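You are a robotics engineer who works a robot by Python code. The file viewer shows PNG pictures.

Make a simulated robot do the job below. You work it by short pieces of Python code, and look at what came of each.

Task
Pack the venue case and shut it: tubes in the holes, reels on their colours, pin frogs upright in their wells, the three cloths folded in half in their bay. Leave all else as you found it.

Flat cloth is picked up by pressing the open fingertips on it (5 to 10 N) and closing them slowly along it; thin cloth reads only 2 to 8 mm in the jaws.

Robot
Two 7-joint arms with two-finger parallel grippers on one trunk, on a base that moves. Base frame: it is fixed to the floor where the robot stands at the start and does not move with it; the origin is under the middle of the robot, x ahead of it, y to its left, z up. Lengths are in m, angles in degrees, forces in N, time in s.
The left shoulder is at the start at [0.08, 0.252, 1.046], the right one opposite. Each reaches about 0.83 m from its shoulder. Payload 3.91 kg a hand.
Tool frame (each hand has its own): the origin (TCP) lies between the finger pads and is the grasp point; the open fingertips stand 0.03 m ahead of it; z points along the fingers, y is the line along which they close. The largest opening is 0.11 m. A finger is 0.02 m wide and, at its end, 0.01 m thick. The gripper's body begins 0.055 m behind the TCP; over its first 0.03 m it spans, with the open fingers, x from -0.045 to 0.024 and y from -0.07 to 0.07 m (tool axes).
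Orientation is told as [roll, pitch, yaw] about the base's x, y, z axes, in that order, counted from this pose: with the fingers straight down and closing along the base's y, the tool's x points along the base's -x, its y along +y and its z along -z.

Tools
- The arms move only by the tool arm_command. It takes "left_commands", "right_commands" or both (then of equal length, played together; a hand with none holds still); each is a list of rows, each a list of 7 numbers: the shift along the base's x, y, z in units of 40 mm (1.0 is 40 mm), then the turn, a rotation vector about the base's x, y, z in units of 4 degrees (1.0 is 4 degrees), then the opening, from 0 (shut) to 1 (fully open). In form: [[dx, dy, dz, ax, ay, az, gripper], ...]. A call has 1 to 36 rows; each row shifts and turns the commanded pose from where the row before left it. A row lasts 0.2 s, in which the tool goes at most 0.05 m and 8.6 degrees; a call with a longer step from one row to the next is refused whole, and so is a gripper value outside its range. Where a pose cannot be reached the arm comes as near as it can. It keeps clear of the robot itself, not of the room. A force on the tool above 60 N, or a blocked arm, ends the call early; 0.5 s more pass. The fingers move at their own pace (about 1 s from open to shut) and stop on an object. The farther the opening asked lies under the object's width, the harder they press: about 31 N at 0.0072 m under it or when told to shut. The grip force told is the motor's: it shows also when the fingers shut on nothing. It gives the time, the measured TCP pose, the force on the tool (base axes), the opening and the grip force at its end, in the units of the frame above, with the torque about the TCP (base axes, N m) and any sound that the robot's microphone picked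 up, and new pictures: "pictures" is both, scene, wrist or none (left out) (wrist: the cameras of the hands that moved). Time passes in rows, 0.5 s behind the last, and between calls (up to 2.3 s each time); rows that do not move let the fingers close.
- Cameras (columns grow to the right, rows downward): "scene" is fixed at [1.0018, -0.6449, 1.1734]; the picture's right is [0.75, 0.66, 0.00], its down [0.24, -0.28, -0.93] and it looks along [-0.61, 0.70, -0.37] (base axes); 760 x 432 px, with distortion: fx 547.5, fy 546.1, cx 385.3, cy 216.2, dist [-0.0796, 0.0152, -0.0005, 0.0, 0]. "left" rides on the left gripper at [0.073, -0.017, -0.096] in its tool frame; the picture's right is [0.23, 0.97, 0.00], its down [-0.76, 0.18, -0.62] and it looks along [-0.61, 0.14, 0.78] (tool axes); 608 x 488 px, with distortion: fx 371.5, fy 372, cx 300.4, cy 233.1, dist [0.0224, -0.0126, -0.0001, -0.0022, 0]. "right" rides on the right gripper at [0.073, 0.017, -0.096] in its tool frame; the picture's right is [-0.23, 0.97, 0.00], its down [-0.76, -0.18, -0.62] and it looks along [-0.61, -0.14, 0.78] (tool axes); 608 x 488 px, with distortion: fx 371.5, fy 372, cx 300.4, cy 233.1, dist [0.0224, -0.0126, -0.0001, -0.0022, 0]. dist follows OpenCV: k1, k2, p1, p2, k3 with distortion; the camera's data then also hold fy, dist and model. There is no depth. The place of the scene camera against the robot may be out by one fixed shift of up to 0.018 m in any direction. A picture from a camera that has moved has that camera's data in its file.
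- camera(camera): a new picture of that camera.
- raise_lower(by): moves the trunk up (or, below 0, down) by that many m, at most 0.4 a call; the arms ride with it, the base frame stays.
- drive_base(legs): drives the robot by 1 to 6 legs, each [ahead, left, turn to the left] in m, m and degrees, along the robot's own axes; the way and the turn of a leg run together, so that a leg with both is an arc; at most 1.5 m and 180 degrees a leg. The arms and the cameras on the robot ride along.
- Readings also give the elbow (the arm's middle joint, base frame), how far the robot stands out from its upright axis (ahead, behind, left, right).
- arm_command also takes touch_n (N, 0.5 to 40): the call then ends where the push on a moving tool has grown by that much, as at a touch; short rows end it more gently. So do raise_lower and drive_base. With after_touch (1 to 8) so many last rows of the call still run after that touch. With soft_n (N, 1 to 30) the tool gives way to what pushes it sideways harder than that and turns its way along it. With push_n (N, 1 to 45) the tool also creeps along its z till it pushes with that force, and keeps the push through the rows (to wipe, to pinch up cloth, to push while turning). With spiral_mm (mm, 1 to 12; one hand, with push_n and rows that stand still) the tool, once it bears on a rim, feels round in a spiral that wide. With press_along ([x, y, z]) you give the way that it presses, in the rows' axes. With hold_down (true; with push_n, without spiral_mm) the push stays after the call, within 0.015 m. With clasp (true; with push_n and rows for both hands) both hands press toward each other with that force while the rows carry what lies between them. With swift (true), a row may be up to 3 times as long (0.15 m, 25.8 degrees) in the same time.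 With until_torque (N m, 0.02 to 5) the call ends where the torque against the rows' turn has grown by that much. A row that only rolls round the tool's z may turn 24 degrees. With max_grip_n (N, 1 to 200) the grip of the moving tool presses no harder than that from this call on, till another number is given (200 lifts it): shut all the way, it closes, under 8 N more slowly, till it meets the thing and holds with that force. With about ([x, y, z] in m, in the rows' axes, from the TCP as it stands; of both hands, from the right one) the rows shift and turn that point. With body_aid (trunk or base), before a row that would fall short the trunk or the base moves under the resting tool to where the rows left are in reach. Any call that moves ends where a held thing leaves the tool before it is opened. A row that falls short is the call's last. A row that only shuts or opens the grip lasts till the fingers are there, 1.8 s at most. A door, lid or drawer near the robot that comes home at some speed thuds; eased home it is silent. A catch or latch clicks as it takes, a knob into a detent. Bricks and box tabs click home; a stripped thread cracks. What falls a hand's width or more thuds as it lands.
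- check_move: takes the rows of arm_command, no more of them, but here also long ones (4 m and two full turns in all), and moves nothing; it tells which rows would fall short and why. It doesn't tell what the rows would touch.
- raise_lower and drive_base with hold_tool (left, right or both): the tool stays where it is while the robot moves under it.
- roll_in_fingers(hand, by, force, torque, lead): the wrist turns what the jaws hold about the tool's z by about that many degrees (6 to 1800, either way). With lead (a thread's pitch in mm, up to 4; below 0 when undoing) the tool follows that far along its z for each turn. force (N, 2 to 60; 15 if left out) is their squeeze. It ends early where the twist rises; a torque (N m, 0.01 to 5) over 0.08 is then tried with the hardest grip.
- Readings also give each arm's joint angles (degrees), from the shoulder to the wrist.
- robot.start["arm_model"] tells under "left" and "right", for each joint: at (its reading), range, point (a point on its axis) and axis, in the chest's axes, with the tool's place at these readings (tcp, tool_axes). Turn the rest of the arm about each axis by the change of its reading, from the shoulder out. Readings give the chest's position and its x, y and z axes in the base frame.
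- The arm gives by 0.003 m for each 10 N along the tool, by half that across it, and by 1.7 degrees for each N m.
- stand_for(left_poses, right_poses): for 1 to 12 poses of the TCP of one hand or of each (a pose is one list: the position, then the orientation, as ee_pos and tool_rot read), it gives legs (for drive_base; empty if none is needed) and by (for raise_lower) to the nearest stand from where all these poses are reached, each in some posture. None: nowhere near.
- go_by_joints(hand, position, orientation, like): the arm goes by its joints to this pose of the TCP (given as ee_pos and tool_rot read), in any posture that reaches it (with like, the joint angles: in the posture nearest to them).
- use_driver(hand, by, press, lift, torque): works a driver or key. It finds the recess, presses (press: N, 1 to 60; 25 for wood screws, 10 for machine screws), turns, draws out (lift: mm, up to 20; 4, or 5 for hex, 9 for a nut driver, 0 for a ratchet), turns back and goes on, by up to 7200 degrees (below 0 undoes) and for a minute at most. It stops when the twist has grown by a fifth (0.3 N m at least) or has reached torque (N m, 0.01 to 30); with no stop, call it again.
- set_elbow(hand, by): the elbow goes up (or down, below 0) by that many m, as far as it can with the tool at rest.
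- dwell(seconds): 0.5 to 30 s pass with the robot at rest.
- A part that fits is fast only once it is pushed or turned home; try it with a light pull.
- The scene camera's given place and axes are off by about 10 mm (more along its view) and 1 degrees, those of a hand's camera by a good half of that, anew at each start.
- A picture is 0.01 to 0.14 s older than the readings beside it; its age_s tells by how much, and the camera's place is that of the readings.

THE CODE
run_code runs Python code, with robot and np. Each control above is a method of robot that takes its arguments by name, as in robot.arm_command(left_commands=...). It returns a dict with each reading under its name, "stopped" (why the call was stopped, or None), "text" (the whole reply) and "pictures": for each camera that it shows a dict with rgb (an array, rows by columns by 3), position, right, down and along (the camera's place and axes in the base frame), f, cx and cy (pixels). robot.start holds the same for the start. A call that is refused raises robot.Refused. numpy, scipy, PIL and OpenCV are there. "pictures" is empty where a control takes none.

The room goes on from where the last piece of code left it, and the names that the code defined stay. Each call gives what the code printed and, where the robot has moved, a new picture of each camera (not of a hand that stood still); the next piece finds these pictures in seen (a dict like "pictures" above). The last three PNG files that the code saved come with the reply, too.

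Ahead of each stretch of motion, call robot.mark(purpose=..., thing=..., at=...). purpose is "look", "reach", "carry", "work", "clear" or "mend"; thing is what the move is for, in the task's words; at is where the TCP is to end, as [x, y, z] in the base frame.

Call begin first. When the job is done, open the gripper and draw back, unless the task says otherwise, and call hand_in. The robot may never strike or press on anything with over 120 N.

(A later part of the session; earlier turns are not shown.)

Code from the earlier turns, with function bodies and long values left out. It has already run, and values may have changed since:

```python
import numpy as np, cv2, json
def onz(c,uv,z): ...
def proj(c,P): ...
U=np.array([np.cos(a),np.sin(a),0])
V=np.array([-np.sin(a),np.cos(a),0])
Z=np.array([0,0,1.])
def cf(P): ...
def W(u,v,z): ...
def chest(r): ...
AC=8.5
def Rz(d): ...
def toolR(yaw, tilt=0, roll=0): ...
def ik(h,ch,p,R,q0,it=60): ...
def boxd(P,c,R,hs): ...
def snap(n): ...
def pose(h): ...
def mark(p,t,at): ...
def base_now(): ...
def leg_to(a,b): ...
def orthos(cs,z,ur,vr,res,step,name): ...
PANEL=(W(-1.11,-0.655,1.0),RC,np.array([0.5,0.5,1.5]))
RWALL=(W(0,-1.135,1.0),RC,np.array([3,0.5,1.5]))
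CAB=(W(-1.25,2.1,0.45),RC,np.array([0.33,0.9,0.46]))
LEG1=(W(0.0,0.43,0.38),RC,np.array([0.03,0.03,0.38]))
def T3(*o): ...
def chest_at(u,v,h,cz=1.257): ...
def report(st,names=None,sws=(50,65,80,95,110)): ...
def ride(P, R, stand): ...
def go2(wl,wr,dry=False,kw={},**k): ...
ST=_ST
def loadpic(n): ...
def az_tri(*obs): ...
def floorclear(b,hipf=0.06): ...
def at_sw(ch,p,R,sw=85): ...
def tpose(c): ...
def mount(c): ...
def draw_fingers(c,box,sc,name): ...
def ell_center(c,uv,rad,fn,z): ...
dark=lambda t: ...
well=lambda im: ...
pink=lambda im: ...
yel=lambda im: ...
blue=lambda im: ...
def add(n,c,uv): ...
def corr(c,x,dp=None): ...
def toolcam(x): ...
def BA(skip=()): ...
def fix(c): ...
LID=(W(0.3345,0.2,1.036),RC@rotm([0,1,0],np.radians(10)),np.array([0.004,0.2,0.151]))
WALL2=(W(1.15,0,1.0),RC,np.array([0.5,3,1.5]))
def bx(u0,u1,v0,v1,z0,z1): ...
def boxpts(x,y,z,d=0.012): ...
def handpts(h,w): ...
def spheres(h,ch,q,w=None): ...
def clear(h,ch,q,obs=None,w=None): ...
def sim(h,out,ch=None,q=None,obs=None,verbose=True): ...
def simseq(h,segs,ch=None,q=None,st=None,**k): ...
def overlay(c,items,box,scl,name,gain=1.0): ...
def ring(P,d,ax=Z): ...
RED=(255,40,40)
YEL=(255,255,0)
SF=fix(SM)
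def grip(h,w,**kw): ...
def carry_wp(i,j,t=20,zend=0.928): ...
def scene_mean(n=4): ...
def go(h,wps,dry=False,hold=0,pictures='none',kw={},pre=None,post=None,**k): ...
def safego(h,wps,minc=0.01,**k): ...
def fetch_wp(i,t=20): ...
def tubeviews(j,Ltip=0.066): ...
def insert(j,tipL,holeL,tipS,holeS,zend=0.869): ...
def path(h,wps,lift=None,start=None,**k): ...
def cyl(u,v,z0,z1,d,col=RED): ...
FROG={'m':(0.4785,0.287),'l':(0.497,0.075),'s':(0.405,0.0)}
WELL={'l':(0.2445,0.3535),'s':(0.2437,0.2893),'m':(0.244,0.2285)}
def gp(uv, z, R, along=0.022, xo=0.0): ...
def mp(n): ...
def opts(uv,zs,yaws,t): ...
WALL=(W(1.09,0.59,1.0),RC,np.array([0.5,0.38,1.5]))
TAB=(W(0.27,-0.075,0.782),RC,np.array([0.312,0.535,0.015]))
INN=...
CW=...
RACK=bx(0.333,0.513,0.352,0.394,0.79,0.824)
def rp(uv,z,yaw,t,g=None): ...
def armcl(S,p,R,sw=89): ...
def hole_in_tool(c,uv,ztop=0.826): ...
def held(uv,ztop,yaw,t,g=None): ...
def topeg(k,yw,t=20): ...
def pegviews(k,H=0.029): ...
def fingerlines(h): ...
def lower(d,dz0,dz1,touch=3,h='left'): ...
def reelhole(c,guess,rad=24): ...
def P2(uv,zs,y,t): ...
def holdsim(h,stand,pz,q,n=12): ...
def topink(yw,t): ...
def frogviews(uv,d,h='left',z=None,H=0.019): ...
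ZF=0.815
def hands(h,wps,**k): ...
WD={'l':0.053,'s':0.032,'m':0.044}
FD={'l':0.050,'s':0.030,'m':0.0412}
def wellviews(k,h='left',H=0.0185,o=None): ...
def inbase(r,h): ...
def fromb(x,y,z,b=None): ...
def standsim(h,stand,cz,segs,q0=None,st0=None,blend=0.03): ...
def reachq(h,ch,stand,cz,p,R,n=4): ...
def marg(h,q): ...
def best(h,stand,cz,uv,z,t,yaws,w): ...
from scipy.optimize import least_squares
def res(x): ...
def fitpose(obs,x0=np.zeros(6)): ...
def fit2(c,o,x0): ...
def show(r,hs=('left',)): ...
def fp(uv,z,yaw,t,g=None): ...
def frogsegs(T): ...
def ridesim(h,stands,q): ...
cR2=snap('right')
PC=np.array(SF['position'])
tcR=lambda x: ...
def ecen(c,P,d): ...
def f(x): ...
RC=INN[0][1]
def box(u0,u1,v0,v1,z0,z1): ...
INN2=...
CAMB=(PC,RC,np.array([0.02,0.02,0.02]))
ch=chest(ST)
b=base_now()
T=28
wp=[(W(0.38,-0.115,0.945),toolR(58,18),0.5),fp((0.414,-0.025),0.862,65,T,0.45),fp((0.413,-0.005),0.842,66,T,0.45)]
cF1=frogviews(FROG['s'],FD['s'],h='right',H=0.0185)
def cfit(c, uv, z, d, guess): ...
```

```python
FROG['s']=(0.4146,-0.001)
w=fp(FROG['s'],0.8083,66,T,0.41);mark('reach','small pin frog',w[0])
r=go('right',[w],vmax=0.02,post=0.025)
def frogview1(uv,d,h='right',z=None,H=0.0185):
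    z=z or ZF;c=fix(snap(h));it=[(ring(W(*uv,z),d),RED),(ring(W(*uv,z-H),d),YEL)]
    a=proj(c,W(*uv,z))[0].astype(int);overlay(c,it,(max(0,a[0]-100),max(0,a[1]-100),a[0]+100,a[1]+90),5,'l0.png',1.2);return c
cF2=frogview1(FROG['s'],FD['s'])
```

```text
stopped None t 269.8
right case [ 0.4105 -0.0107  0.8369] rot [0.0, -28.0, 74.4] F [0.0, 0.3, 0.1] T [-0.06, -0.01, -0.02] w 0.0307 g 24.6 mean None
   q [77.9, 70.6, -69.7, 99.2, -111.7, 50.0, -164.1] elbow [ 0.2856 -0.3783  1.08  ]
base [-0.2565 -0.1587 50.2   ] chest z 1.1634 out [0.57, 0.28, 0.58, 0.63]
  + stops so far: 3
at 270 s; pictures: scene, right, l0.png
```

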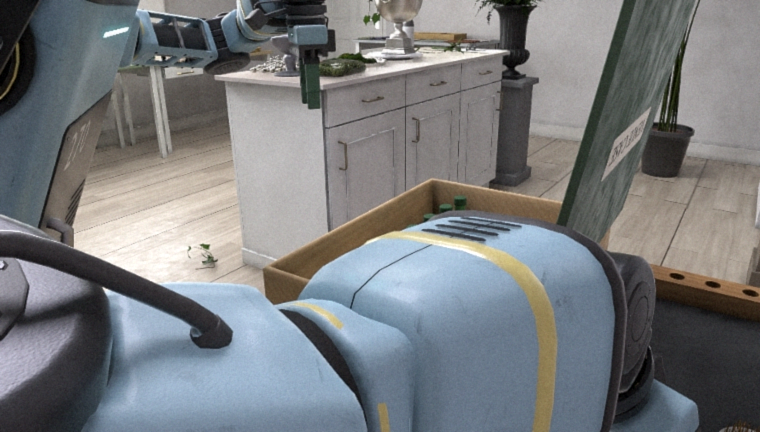

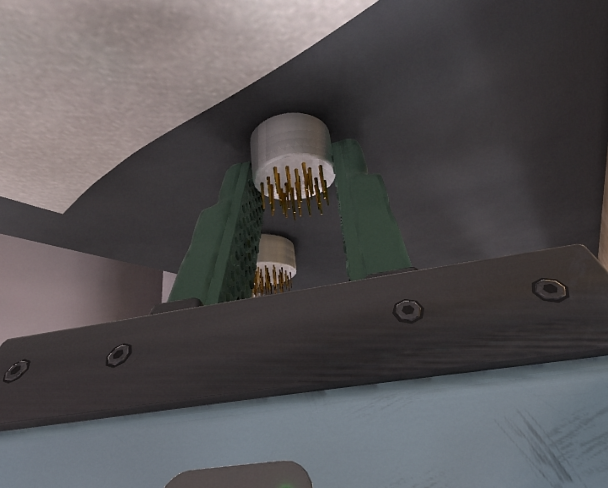

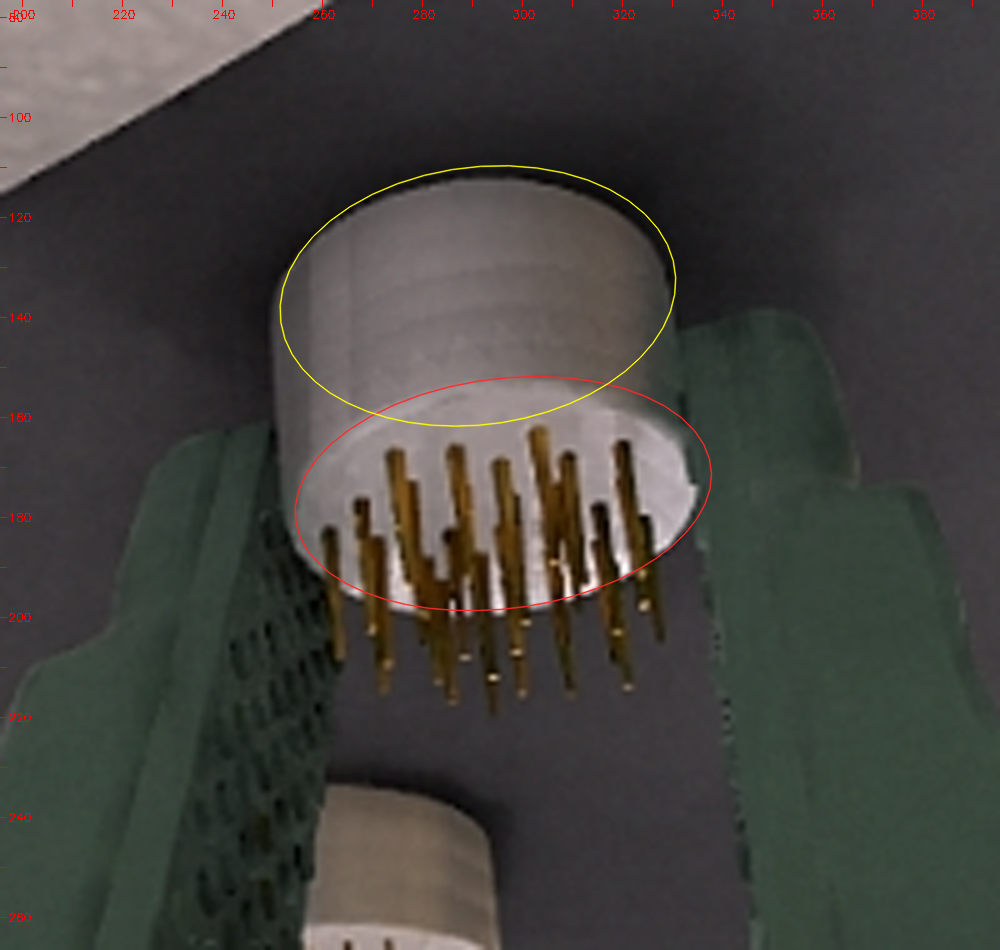

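```python
uv=proj(cF2,W(*FROG['s'],ZF))[0]+(-2.2,1.2)
p,R=pose('right');HT=R.T@(onz(cF2,uv,ZF)-p);AX=R.T@Z;print(HT,AX)
yw=47
w2=[(W(0.415,-0.04,0.895),toolR(64,T)),(W(0.36,-0.105,0.95),toolR(56,T)),(W(0.25,-0.075,0.97),toolR(50,T)),(W(0.205,0.05,0.97),toolR(47,T)),held((0.228,0.275),0.915,yw,T),held((0.243,0.2885),0.843,yw,T)]
ok,m=go('right',w2,dry=True,lift=[0.012],blend=0.03,vmax=0.035);hands('right',w2,blend=0.03)
if ok and m.min()>0.009:
    mark('carry','small pin frog',w2[-1][0]);r=go('right',w2,lift=[0.012],blend=0.03,vmax=0.035)
    cW=wellviews('s','right',o='left')
```

```text
[ 0.0006 -0.0007  0.0245] [-0.4695  0.     -0.8829]
sim ok True lid,case,tab,wall,other [0.012 0.028 0.021 0.175 0.02  0.101 0.053] at [ 0 22  0  1 22  6  3] of 23 q [  92.   18.  -74.   77. -138.   78. -120.] sw 110
23 rows every row is in reach
hands apart 0.248 16
stopped None t 275.0
right case [0.2349 0.2808 0.8644] rot [0.0, -27.9, 55.7] F [0.1, 0.4, -1.0] T [-0.06, 0.01, 0.0] w 0.0307 g 24.9 mean None
   q [92.7, 18.4, -76.0, 76.6, -136.3, 76.9, -119.0] elbow [ 0.2309 -0.0877  1.0369]
base [-0.2565 -0.1587 50.2   ] chest z 1.1629 out [0.68, 0.28, 0.58, 0.4]
  + stops so far: 3
frog bottom [0.2428 0.2883 0.824 ] well (0.2437, 0.2893) axis [0.001  0.0014 1.    ]
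at 275 s; pictures: scene, right, l0.png, s1.png
```

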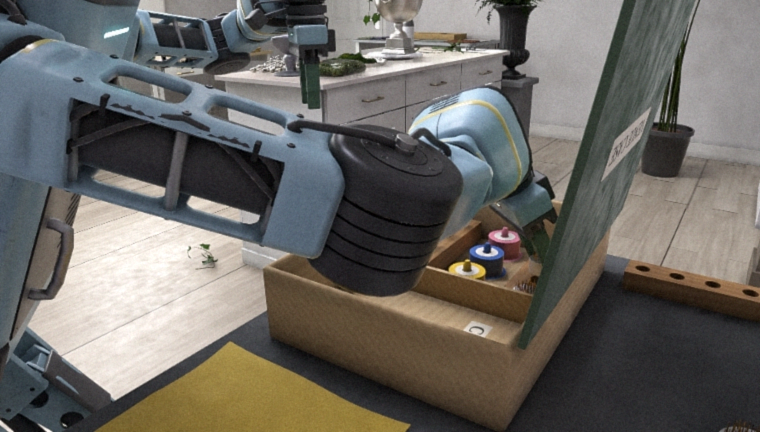

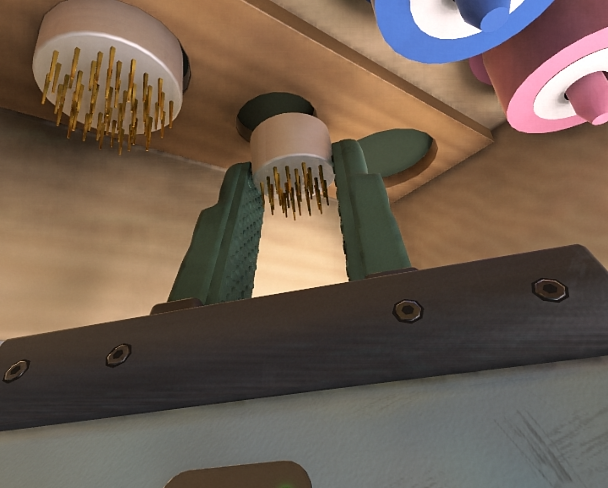

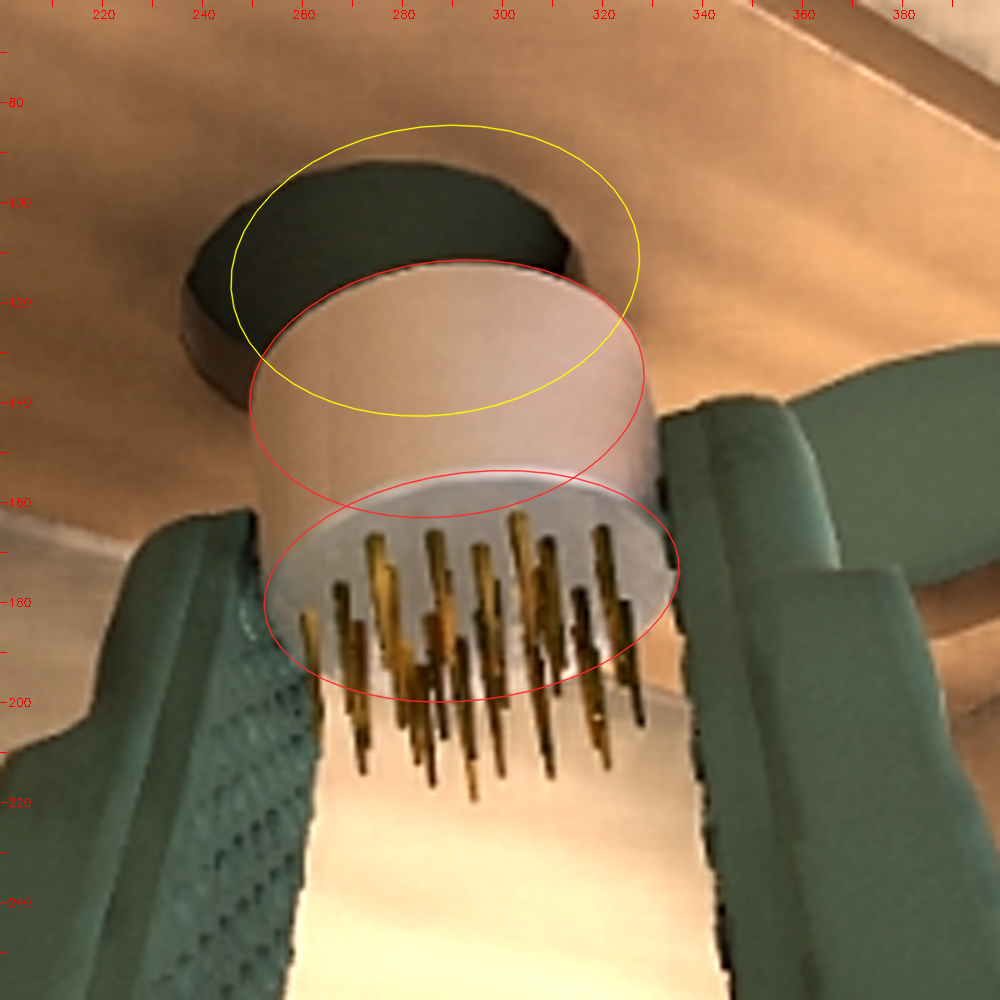

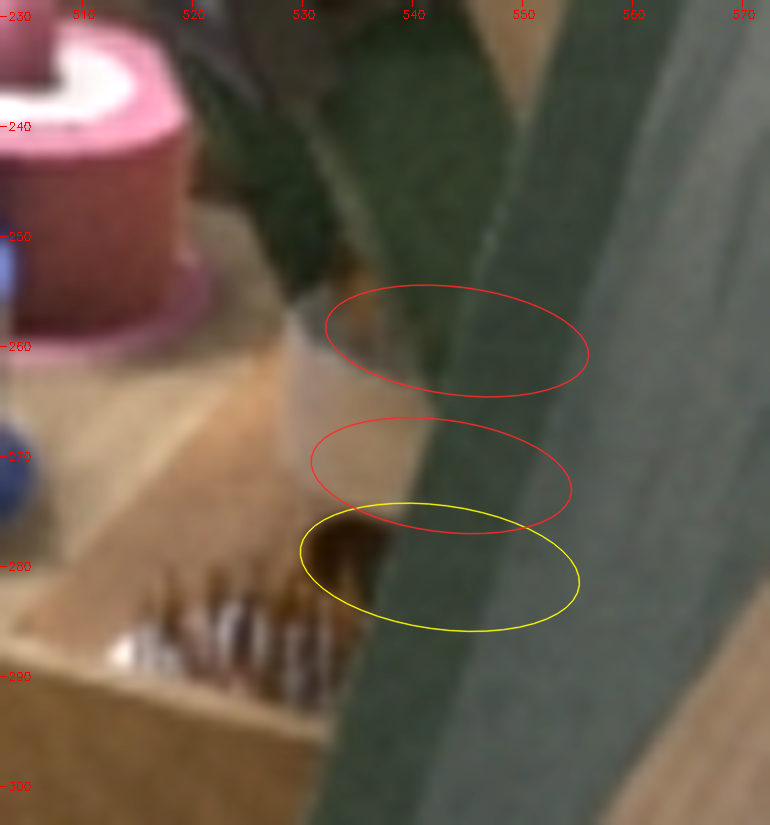

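```python
it=[(ring(W(*WELL[k],0.811),WD[k]),YEL) for k in 'sl']+[(ring(W(0.243,0.227,0.824),0.0412),RED),(ring(W(0.159,0.3555,0.8337),0.0495),RED),(ring(W(0.159,0.2888,0.8337),0.0495),RED)]
p,R=pose('right');top=p+R@HT;ax=R@AX
def ext(c,P,d):
    r_=proj(c,ring(P,d));return r_[:,0].min(),r_[:,0].max(),r_[:,1].min(),r_[:,1].max()
def f(x):
    c=corr(cW,np.zeros(6),np.r_[x[:3],0,0,0]);e=ext(c,W(*WELL['s'],0.811),0.034);el=ext(c,W(*WELL['l'],0.811),0.053)
    s1=ext(SF,top+x[:3]-ax*0.0185,FD['s'])
    return np.r_[(e[0]-235.5)/0.7,(e[1]-316.2)/1.5,(e[2]-91.5)/0.7,(s1[0]-527.8)/0.5,(s1[3]-275.6)/0.5,x[:3]/0.006]
z=least_squares(f,np.zeros(3));dl=z.x;print(Rz(-AC)@dl,z.fun.round(1))
overlay(corr(cW,np.zeros(6),np.r_[dl,0,0,0]),it,(0,0,608,240),2,'a.png',1.1)
```

```text
[-0.0049  0.0022 -0.0002] [ 0.   0.   0.   0.1 -0.  -0.9  0.2 -0. ]
at 275 s; pictures: a.png
```

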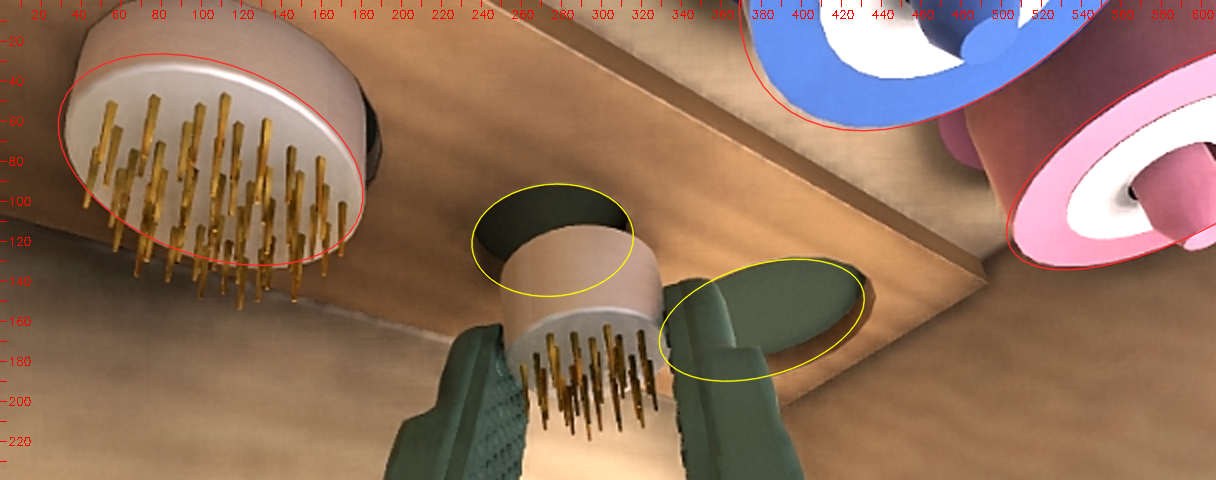

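```python
mark('carry','small pin frog',held(WELL['s'],0.8235,yw,T)[0]);r=lower((0.0059,-0.0013),0.005,0.025,touch=3,h='right')
def wellview1(k,dl,h='right',H=0.0185):
    p,R=pose(h);top=p+R@HT;ax=R@AX
    it=[(ring(W(*WELL[k],0.811)-dl,WD[k]),YEL),(ring(top,FD[k],ax),RED),(ring(top-ax*H,FD[k],ax),RED)]
    c=fix(snap(h));overlay(c,it,(200,60,400,260),5,'l0.png',1.2);print('frog bottom',cf(top-ax*H+dl),WELL[k]);return c
cW2=wellview1('s',dl)
```

```text
stopped stopped in row 4 (right hand): the force on the tool changed by as much as was asked; the commanded pose now lies on the row's line, as far along as the tool got t 276.8
right case [0.2407 0.2795 0.8451] rot [0.0, -27.9, 55.7] F [-0.3, -0.2, 0.3] T [-0.06, 0.0, -0.02] w 0.0307 g 24.8 mean None
   q [91.4, 18.3, -76.8, 74.6, -137.0, 74.2, -119.5] elbow [ 0.2286 -0.0895  1.03  ]
base [-0.2565 -0.1587 50.2   ] chest z 1.1629 out [0.68, 0.28, 0.58, 0.4]
  + stops so far: 3
frog bottom [0.2437 0.2892 0.8045] (0.2437, 0.2893)
at 277 s; pictures: scene, right, l0.png
```

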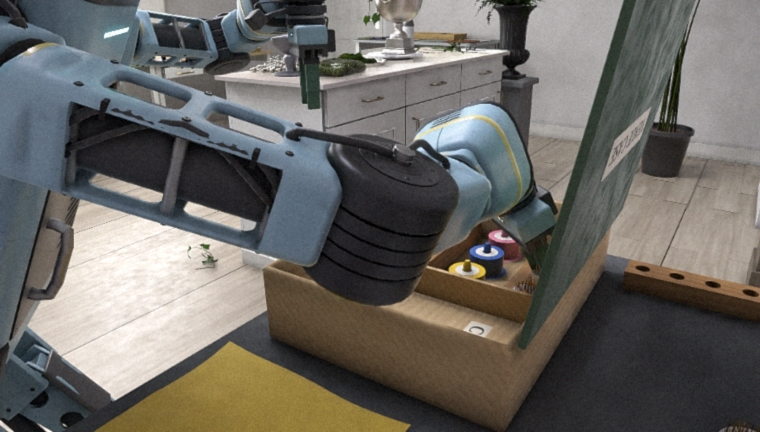

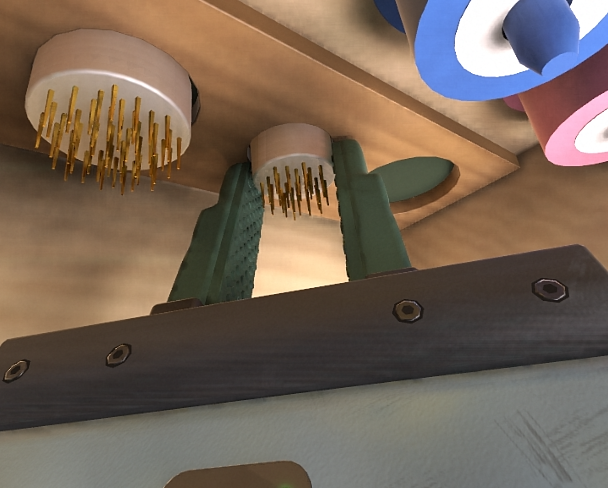

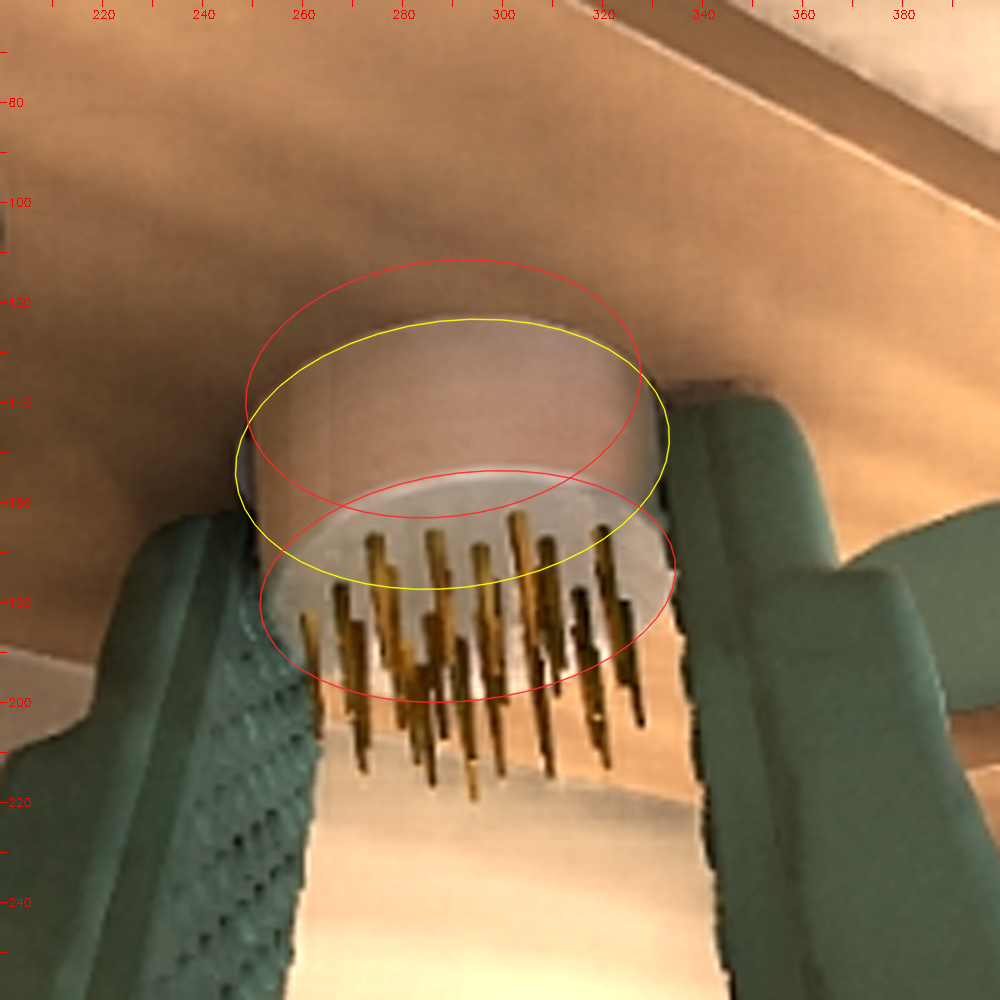

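```python
INN2.append(box(0.231,0.256,0.277,0.302,0.80,0.838));WD['l']=0.0545;FD['l']=0.051
ch=chest(ST);b=base_now();qn=np.array(ST['right_joint angles'])
for T_ in (26,32,38):
  for nm,uv,z_,w_,ys in (('pick',FROG['l'],0.809,0.066,(45,52,58)),('place',WELL['l'],0.818,0.057,(54,60,66,72))):
    for y in ys:
        p,R,_=fp(uv,z_,y,T_);q,ok=ik('right',ch,p,R,qn if nm=='place' else [77.9,70.6,-69.7,99.2,-111.7,50.0,-164.1]);print(T_,nm,y,ok,np.round(clear('right',ch,q,None,w_),3),q.round())
c=cF1;overlay(c,[(ring(W(*FROG['l'],ZF),0.051),RED),(ring(W(*FROG['l'],ZF-0.0185),0.051),YEL)],(200,170,320,270),8,'a.png',1.2)
```

```text
26 pick 45 True [0.035 0.069 0.009 0.11  0.147 0.308 0.117] [  86.   50.  -68.   71. -119.   60. -153.]
26 pick 52 True [0.044 0.08  0.009 0.103 0.153 0.308 0.113] [  86.   51.  -68.   70. -114.   58. -162.]
26 pick 58 True [0.051 0.091 0.009 0.098 0.159 0.308 0.112] [  87.   51.  -68.   69. -110.   57. -171.]
26 place 54 True [0.012 0.003 0.018 0.295 0.014 0.183 0.336] [  95.    5.  -76.   50. -130.   67. -136.]
26 place 60 True [0.007 0.006 0.018 0.29  0.013 0.187 0.331] [  95.    7.  -76.   51. -127.   65. -143.]
26 place 66 True [0.003 0.005 0.018 0.285 0.012 0.188 0.327] [  95.    8.  -76.   51. -125.   63. -150.]
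26 place 72 True [-0.001  0.     0.018  0.281  0.012  0.188  0.324] [  96.    8.  -76.   51. -121.   62. -158.]
32 pick 45 True [0.038 0.063 0.009 0.113 0.145 0.295 0.109] [  84.   53.  -68.   77. -124.   54. -147.]
32 pick 52 True [0.049 0.075 0.009 0.109 0.153 0.29  0.105] [  84.   54.  -68.   75. -118.   52. -158.]
32 pick 58 True [0.06  0.088 0.009 0.103 0.159 0.289 0.103] [  84.   54.  -68.   74. -113.   50. -168.]
32 place 54 True [0.017 0.004 0.018 0.3   0.012 0.178 0.325] [  94.    9.  -77.   58. -137.   64. -130.]
32 place 60 True [0.011 0.007 0.018 0.294 0.011 0.182 0.318] [  94.   10.  -77.   59. -134.   62. -136.]
32 place 66 True [0.006 0.004 0.018 0.289 0.011 0.187 0.312] [  94.   12.  -77.   59. -130.   59. -144.]
32 place 72 True [ 0.002 -0.     0.018  0.284  0.011  0.188  0.308] [  94.   13.  -77.   59. -126.   57. -152.]
38 pick 45 True [0.029 0.058 0.008 0.114 0.144 0.278 0.105] [  81.   55.  -68.   81. -131.   49. -141.]
38 pick 52 True [0.043 0.072 0.008 0.111 0.153 0.273 0.101] [  81.   56.  -68.   79. -124.   45. -153.]
38 pick 58 True [0.056 0.081 0.008 0.108 0.159 0.271 0.099] [  81.   57.  -67.   78. -116.   43. -164.]
38 place 54 True [0.022 0.005 0.017 0.305 0.007 0.173 0.315] [  92.   11.  -79.   64. -144.   62. -123.]
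38 place 60 True [0.015 0.008 0.017 0.299 0.007 0.178 0.308] [  92.   13.  -78.   65. -141.   58. -130.]
38 place 66 True [0.009 0.004 0.017 0.293 0.008 0.184 0.301] [  92.   15.  -78.   65. -137.   55. -138.]
38 place 72 True [ 0.004 -0.001  0.017  0.287  0.01   0.187  0.296] [  92.   16.  -78.   65. -133.   52. -146.]
at 277 s; pictures: a.png
```

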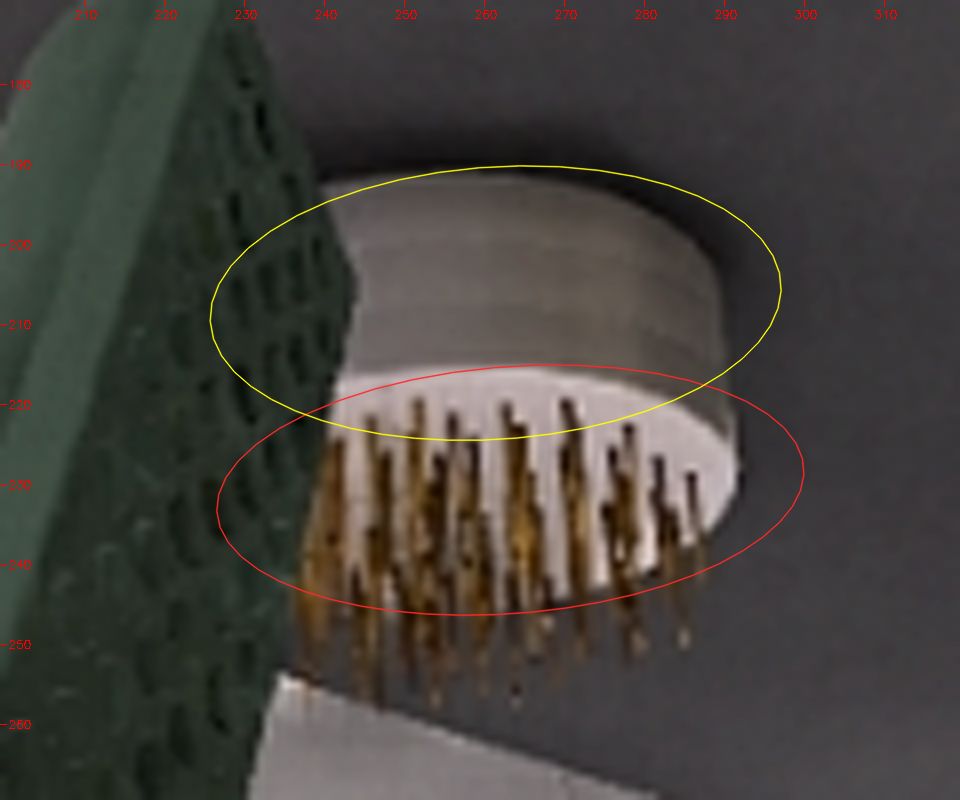

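```python
FROG['l']=(0.5025,0.075);T=34
p0,R0=pose('right');g=0.039/0.11
wp=[(p0+Z*0.075-0.012*U-0.01*V,R0,g),(W(0.205,0.05,0.97),toolR(47,28),0.5),(W(0.25,-0.075,0.97),toolR(48,28),0.6),(W(0.38,-0.105,0.95),toolR(50,30),0.62),fp((0.49,0.045),0.875,50,T,0.62),fp((0.501,0.073),0.845,50,T,0.62)]
ok,m=go('right',wp,dry=True,pre=0.039,lift=[0.025],blend=0.03)
if ok and m[0]>0.012:
    mark('reach','large pin frog',wp[-1][0]);r=go('right',wp,pre=0.039,lift=[0.025],blend=0.03)
    cF1=frogview1(FROG['l'],FD['l'])
```

```text
sim ok True lid,case,tab,wall,other [0.021 0.017 0.042 0.107 0.001 0.103 0.049] at [ 0  0  0 21  0 14 17] of 22 q [  86.   57.  -67.   80. -120.   54. -154.] sw 98
23 rows every row is in reach
stopped None t 281.9
right case [0.492  0.0631 0.8717] rot [-0.1, -33.8, 58.7] F [0.1, 0.3, 0.1] T [-0.05, 0.01, 0.0] w 0.0685 g 0.1 mean None
   q [86.1, 56.7, -67.7, 80.1, -119.2, 53.8, -153.6] elbow [ 0.2987 -0.2971  1.064 ]
base [-0.2565 -0.1587 50.2   ] chest z 1.1627 out [0.67, 0.28, 0.58, 0.59]
  + stops so far: 3
at 282 s; pictures: scene, right, l0.png
```

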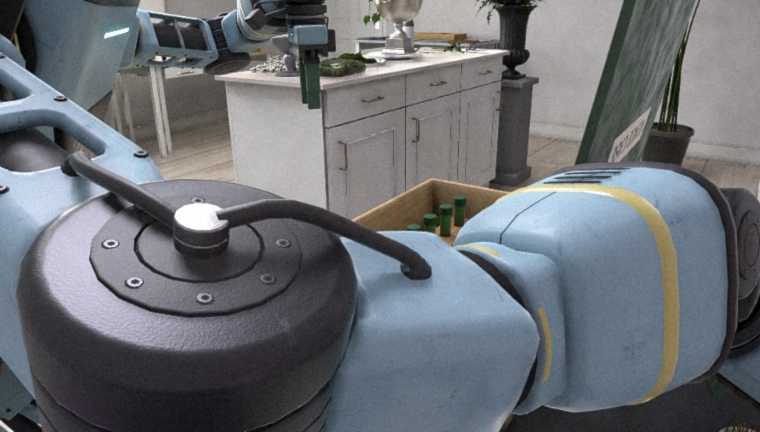

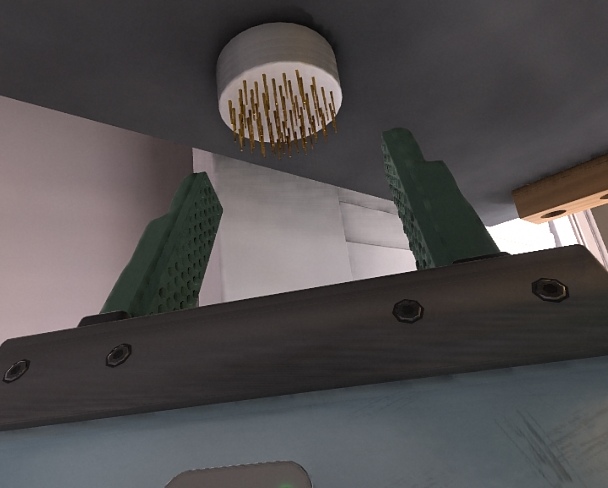

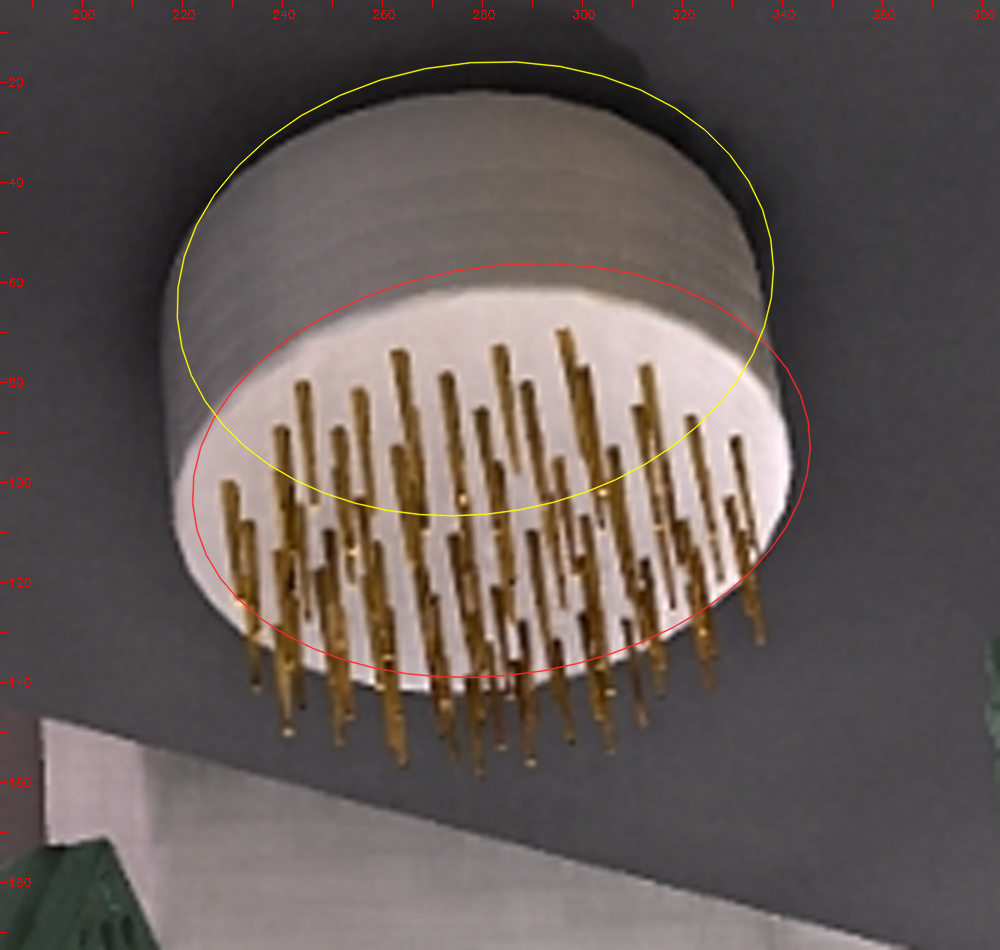

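```python
for z_ in (0.813,0.815,0.817): print(z_,cfit(cF1,(280.2,101.4),z_,0.051,FROG['l']))
g,_=cfit(cF1,(280.2,101.4),0.815,0.051,FROG['l']);FROG['l']=tuple(g)
R=toolR(50,T);w=(gp(FROG['l'],0.8090,R,0.03,0.005),R,0.6);mark('reach','large pin frog',w[0])
r=go('right',[w],vmax=0.02,post=0.043)
cF2=frogview1(FROG['l'],FD['l'])
```

```text
0.813 (array([0.5069, 0.0767]), array([119.8,  79.1]))
0.815 (array([0.5051, 0.075 ]), array([122.1,  80.6]))
0.817 (array([0.5032, 0.0734]), array([124.5,  82.2]))
stopped None t 283.6
right case [0.4973 0.0657 0.8366] rot [-0.3, -34.3, 58.7] F [-0.2, 0.5, -0.1] T [-0.04, -0.01, -0.01] w 0.0508 g 25.5 mean None
   q [83.5, 54.4, -68.5, 75.6, -120.6, 49.2, -154.4] elbow [ 0.2948 -0.2885  1.0501]
base [-0.2565 -0.1587 50.2   ] chest z 1.1627 out [0.68, 0.28, 0.58, 0.58]
  + stops so far: 3
at 284 s; pictures: scene, right, l0.png
```

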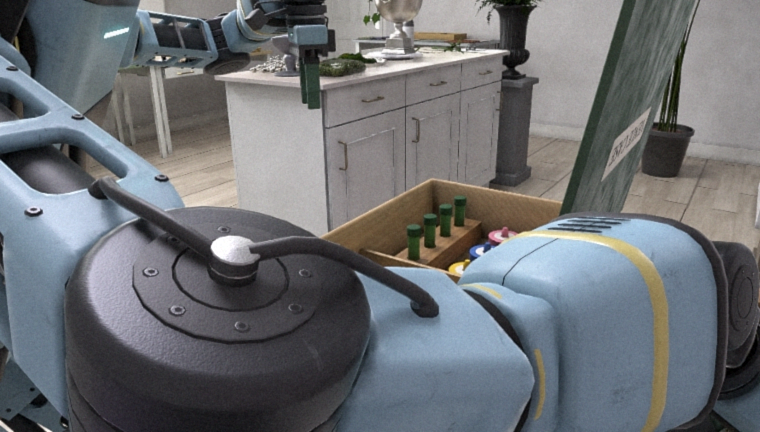

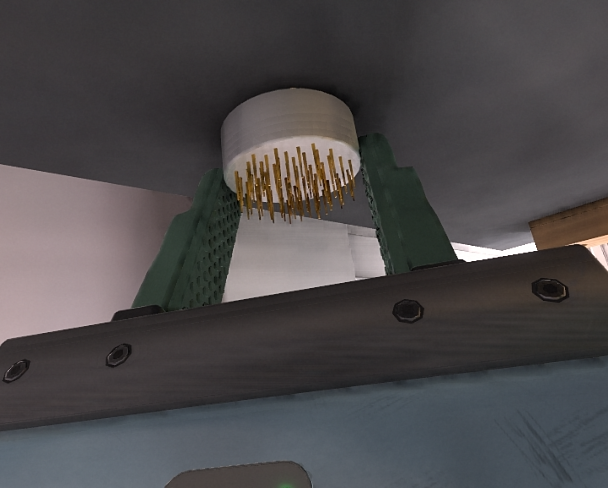

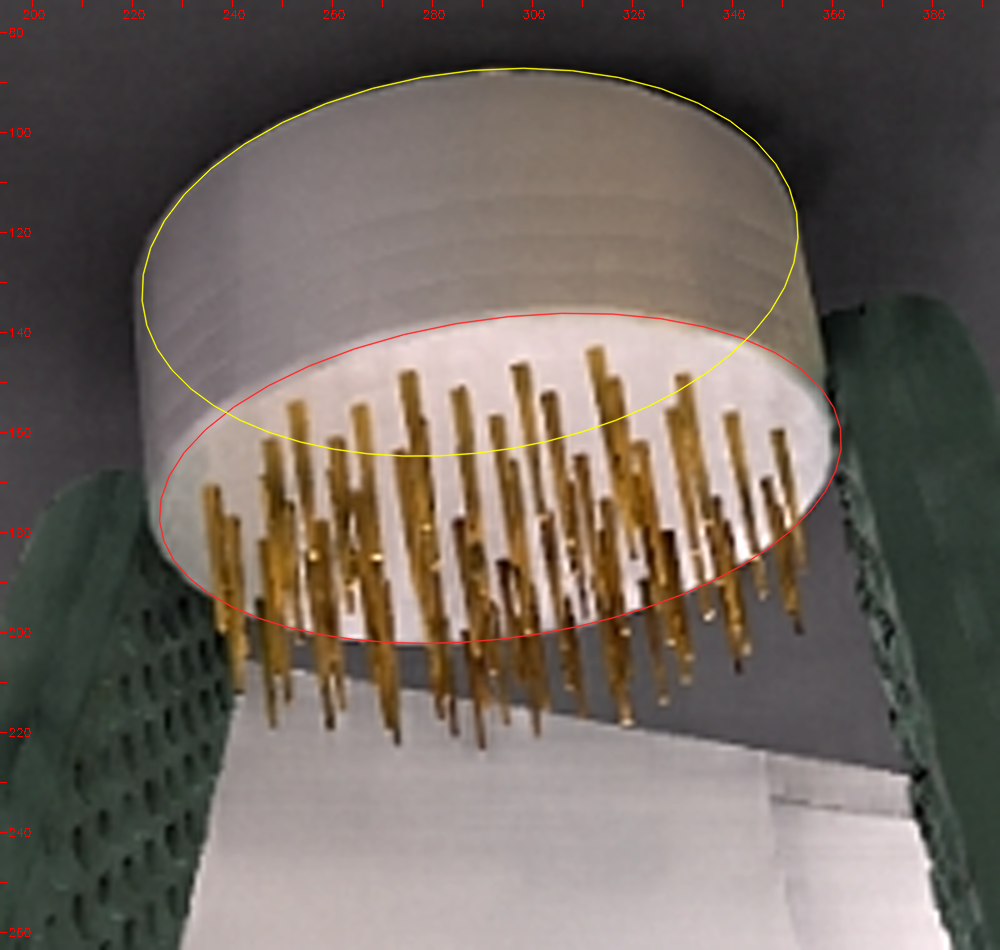

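```python
FD['l']=0.0517
uv=proj(cF2,W(*FROG['l'],ZF))[0]+(-1.5,-0.3)
p,R=pose('right');HT=R.T@(onz(cF2,uv,ZF)-p);AX=R.T@Z;print(HT,AX)
yw=59;T=34.3
w2=[(W(0.485,0.035,0.895),toolR(50,T)),(W(0.38,-0.105,0.95),toolR(52,T)),(W(0.25,-0.08,0.975),toolR(54,T)),(W(0.20,0.05,0.975),toolR(56,T)),held((0.232,0.338),0.92,yw,T),held((0.2475,0.3515),0.844,yw,T)]
ok,m=go('right',w2,dry=True,lift=[0.008,0.02],blend=0.03,vmax=0.035)
if ok and m.min()>0.004:
    mark('carry','large pin frog',w2[-1][0]);r=go('right',w2,lift=[0.008,0.02],blend=0.03,vmax=0.035)
    cW=wellview1('l',dl)
```

```text
[ 0.0025 -0.0004  0.0244] [-0.5635 -0.0043 -0.8261]
sim ok False lid,case,tab,wall,other [0.014 0.01  0.017 0.105 0.027 0.092 0.051] at [28 28  0  1 28 10  5] of 29 q [  93.   11.  -73.   63. -138.   64. -135.] sw 111
29 rows right hand would fall short: row 13, 14 (row 13: joint 4 at its end (1 is at the shoulder); short by 0.01 m and 0.0 degrees; another posture of the arm reaches the last pose; with body_aid the robot looks for a place from which the rows are in reach)
at 284 s; pictures: scene
```

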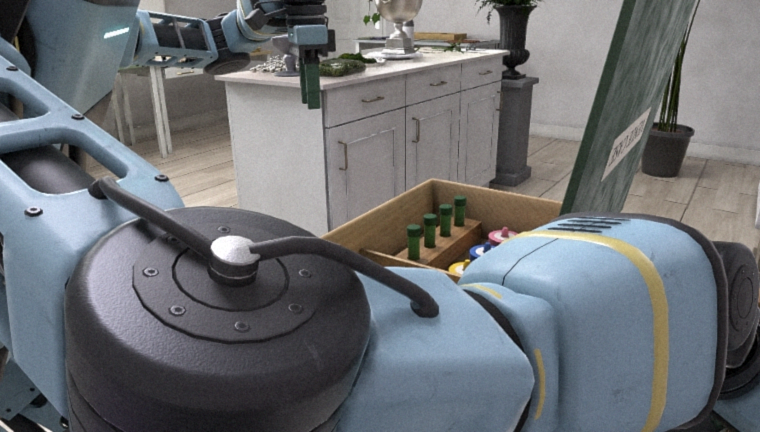

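```python
w2=[(W(0.485,0.035,0.895),toolR(50,T)),(W(0.38,-0.095,0.945),toolR(50,T)),(W(0.27,-0.062,0.955),toolR(50,T)),(W(0.215,0.06,0.962),toolR(54,T)),held((0.232,0.338),0.92,yw,T),held((0.2475,0.3515),0.844,yw,T)]
ok,m=go('right',w2,dry=True,lift=[0.008,0.02],blend=0.03,vmax=0.035)
fr=np.array([p_+R_@HT-Z*0.009 for p_,R_,g_ in path('right',w2,blend=0.03)[1]]);print('frog to lid',(boxd(fr,*LID)-0.028).min(),'frog bottom at wall',[cf(x).round(3) for x in fr if abs(cf(x)[1])<0.04])
if ok and m.min()>0.004 and (boxd(fr,*LID)-0.028).min()>0.01:
    mark('carry','large pin frog',w2[-1][0]);r=go('right',w2,lift=[0.008,0.02],blend=0.03,vmax=0.035)
    cW=wellview1('l',dl)
```

```text
sim ok True lid,case,tab,wall,other [0.014 0.01  0.017 0.105 0.027 0.105 0.051] at [26 26  0  1 26  9  5] of 27 q [  93.   12.  -73.   63. -138.   64. -135.] sw 111
27 rows every row is in reach
frog to lid 0.025500734662946934 frog bottom at wall [array([0.474, 0.02 , 0.873]), array([ 0.45 , -0.009,  0.885]), array([ 0.427, -0.038,  0.896]), array([ 0.274, -0.039,  0.925]), array([ 0.256, -0.006,  0.927]), array([0.24 , 0.03 , 0.929])]
stopped None t 289.5
right case [0.2407 0.3412 0.8664] rot [0.4, -34.4, 67.2] F [0.0, 0.6, -2.8] T [-0.11, 0.02, -0.02] w 0.0508 g 25.6 mean None
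   q [93.8, 12.1, -75.4, 63.7, -137.0, 63.6, -133.6] elbow [ 0.2089 -0.0592  1.039 ]
base [-0.2565 -0.1587 50.2   ] chest z 1.1616 out [0.73, 0.28, 0.58, 0.37]
  + stops so far: 3
frog bottom [0.2418 0.3534 0.8262] (0.2445, 0.3535)
at 289 s; pictures: scene, right, l0.png
```

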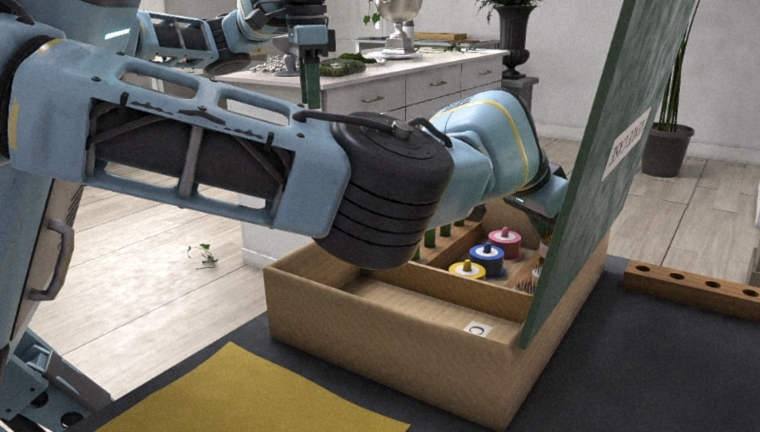

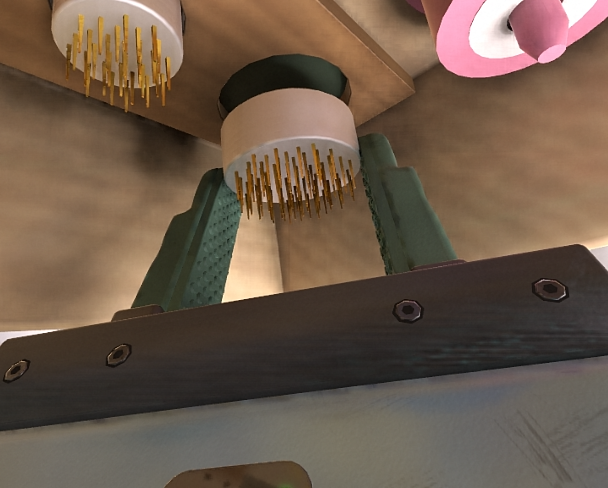

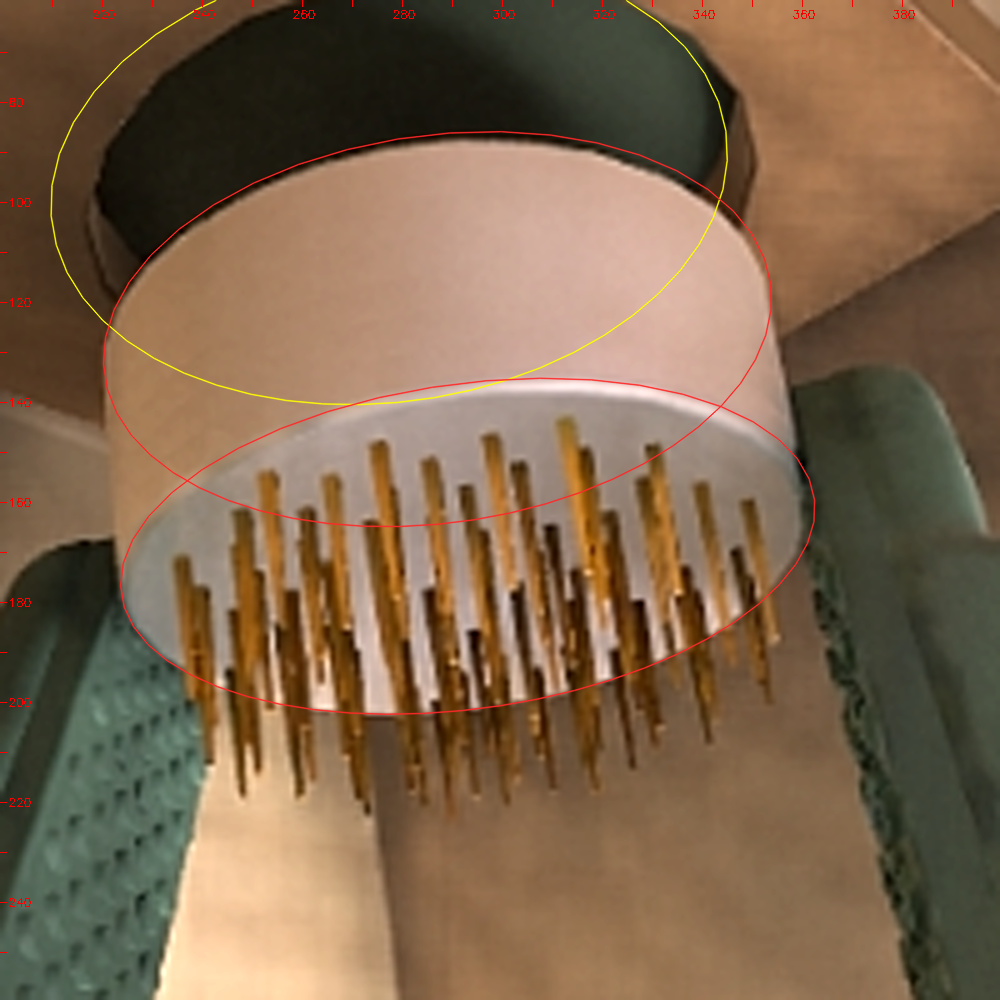

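```python
overlay(cW,[],(200,35,370,140),6,'a.png',1.4)
p,R=pose('right');top=p+R@HT;ax=R@AX
def f(x):
    e=ext(cW,W(x[0],x[1],0.811+x[2]),0.0545+x[3]);return np.r_[(e[0]-216.5)/0.7,(e[1]-351.2)/0.7,(e[2]-53.3)/0.7,x[2]/0.0012,x[3]/0.001]
z=least_squares(f,[0.249,0.352,0,0]);print(z.x,z.fun.round(1),cf(top-ax*0.0185),ax)
overlay(cW,[(ring(W(z.x[0],z.x[1],0.811+z.x[2]),0.0545+z.x[3]),YEL),(ring(W(0.2437,0.2893,0.823)-dl,0.0315),RED),(ring(W(0.159,0.3555,0.8337)-dl,0.0495),RED)],(0,0,608,200),2,'b.png',1.2)
```

```text
[0.2487 0.3543 0.0003 0.0004] [ 0.1 -0.2 -0.1  0.3  0.4] [0.2468 0.3512 0.8263] [ 0.0086 -0.0055  0.9999]
at 289 s; pictures: a.png, b.png
```

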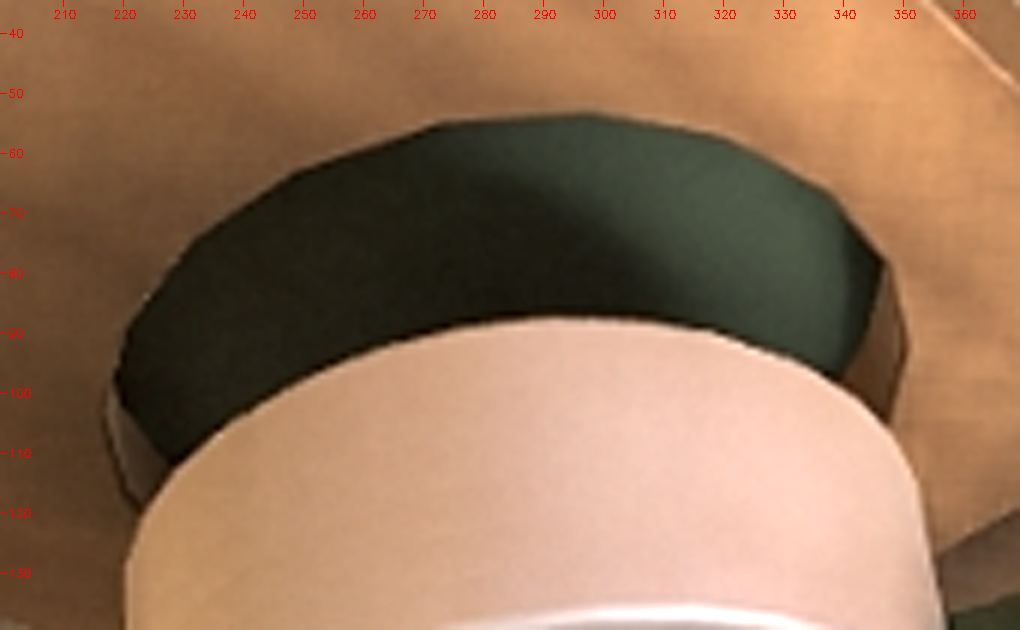

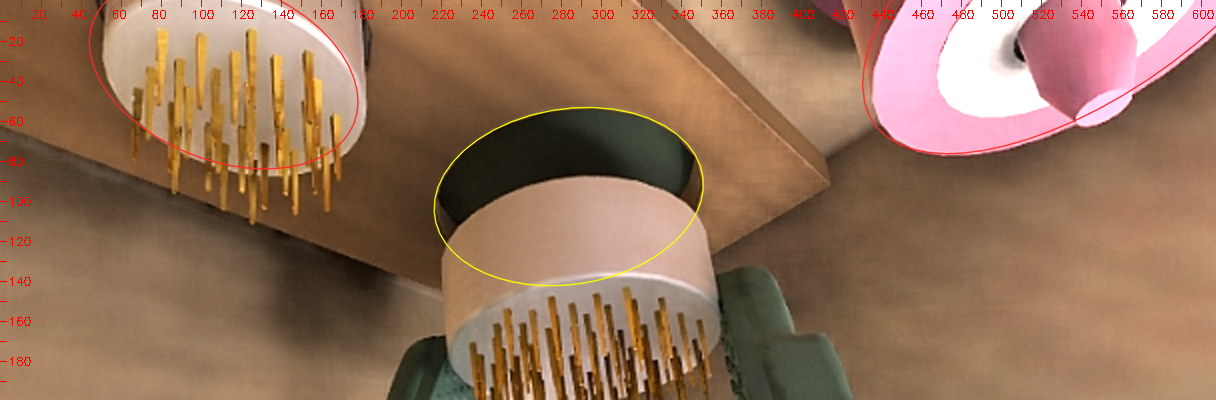

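```python
mark('carry','large pin frog',held((0.2486,0.354),0.8235,yw,T)[0]);r=lower((0.0016,0.0024),0.006,0.027,touch=4,h='right')
dl2=W(*WELL['l'],0)-W(0.2486,0.354,0);cW2=wellview1('l',dl2)
```

```text
stopped stopped in row 4 (right hand): the force on the tool changed by as much as was asked; the commanded pose now lies on the row's line, as far along as the tool got t 291.3
right case [0.2429 0.3443 0.8451] rot [0.5, -34.4, 67.1] F [-0.3, -0.1, -2.3] T [-0.06, 0.01, 0.0] w 0.0508 g 25.4 mean None
   q [92.6, 10.8, -76.2, 60.1, -137.4, 60.5, -134.3] elbow [ 0.2014 -0.0552  1.0319]
base [-0.2565 -0.1587 50.2   ] chest z 1.1615 out [0.73, 0.28, 0.58, 0.36]
  + stops so far: 3
frog bottom [0.2448 0.3538 0.805 ] (0.2445, 0.3535)
at 291 s; pictures: scene, right, l0.png
```

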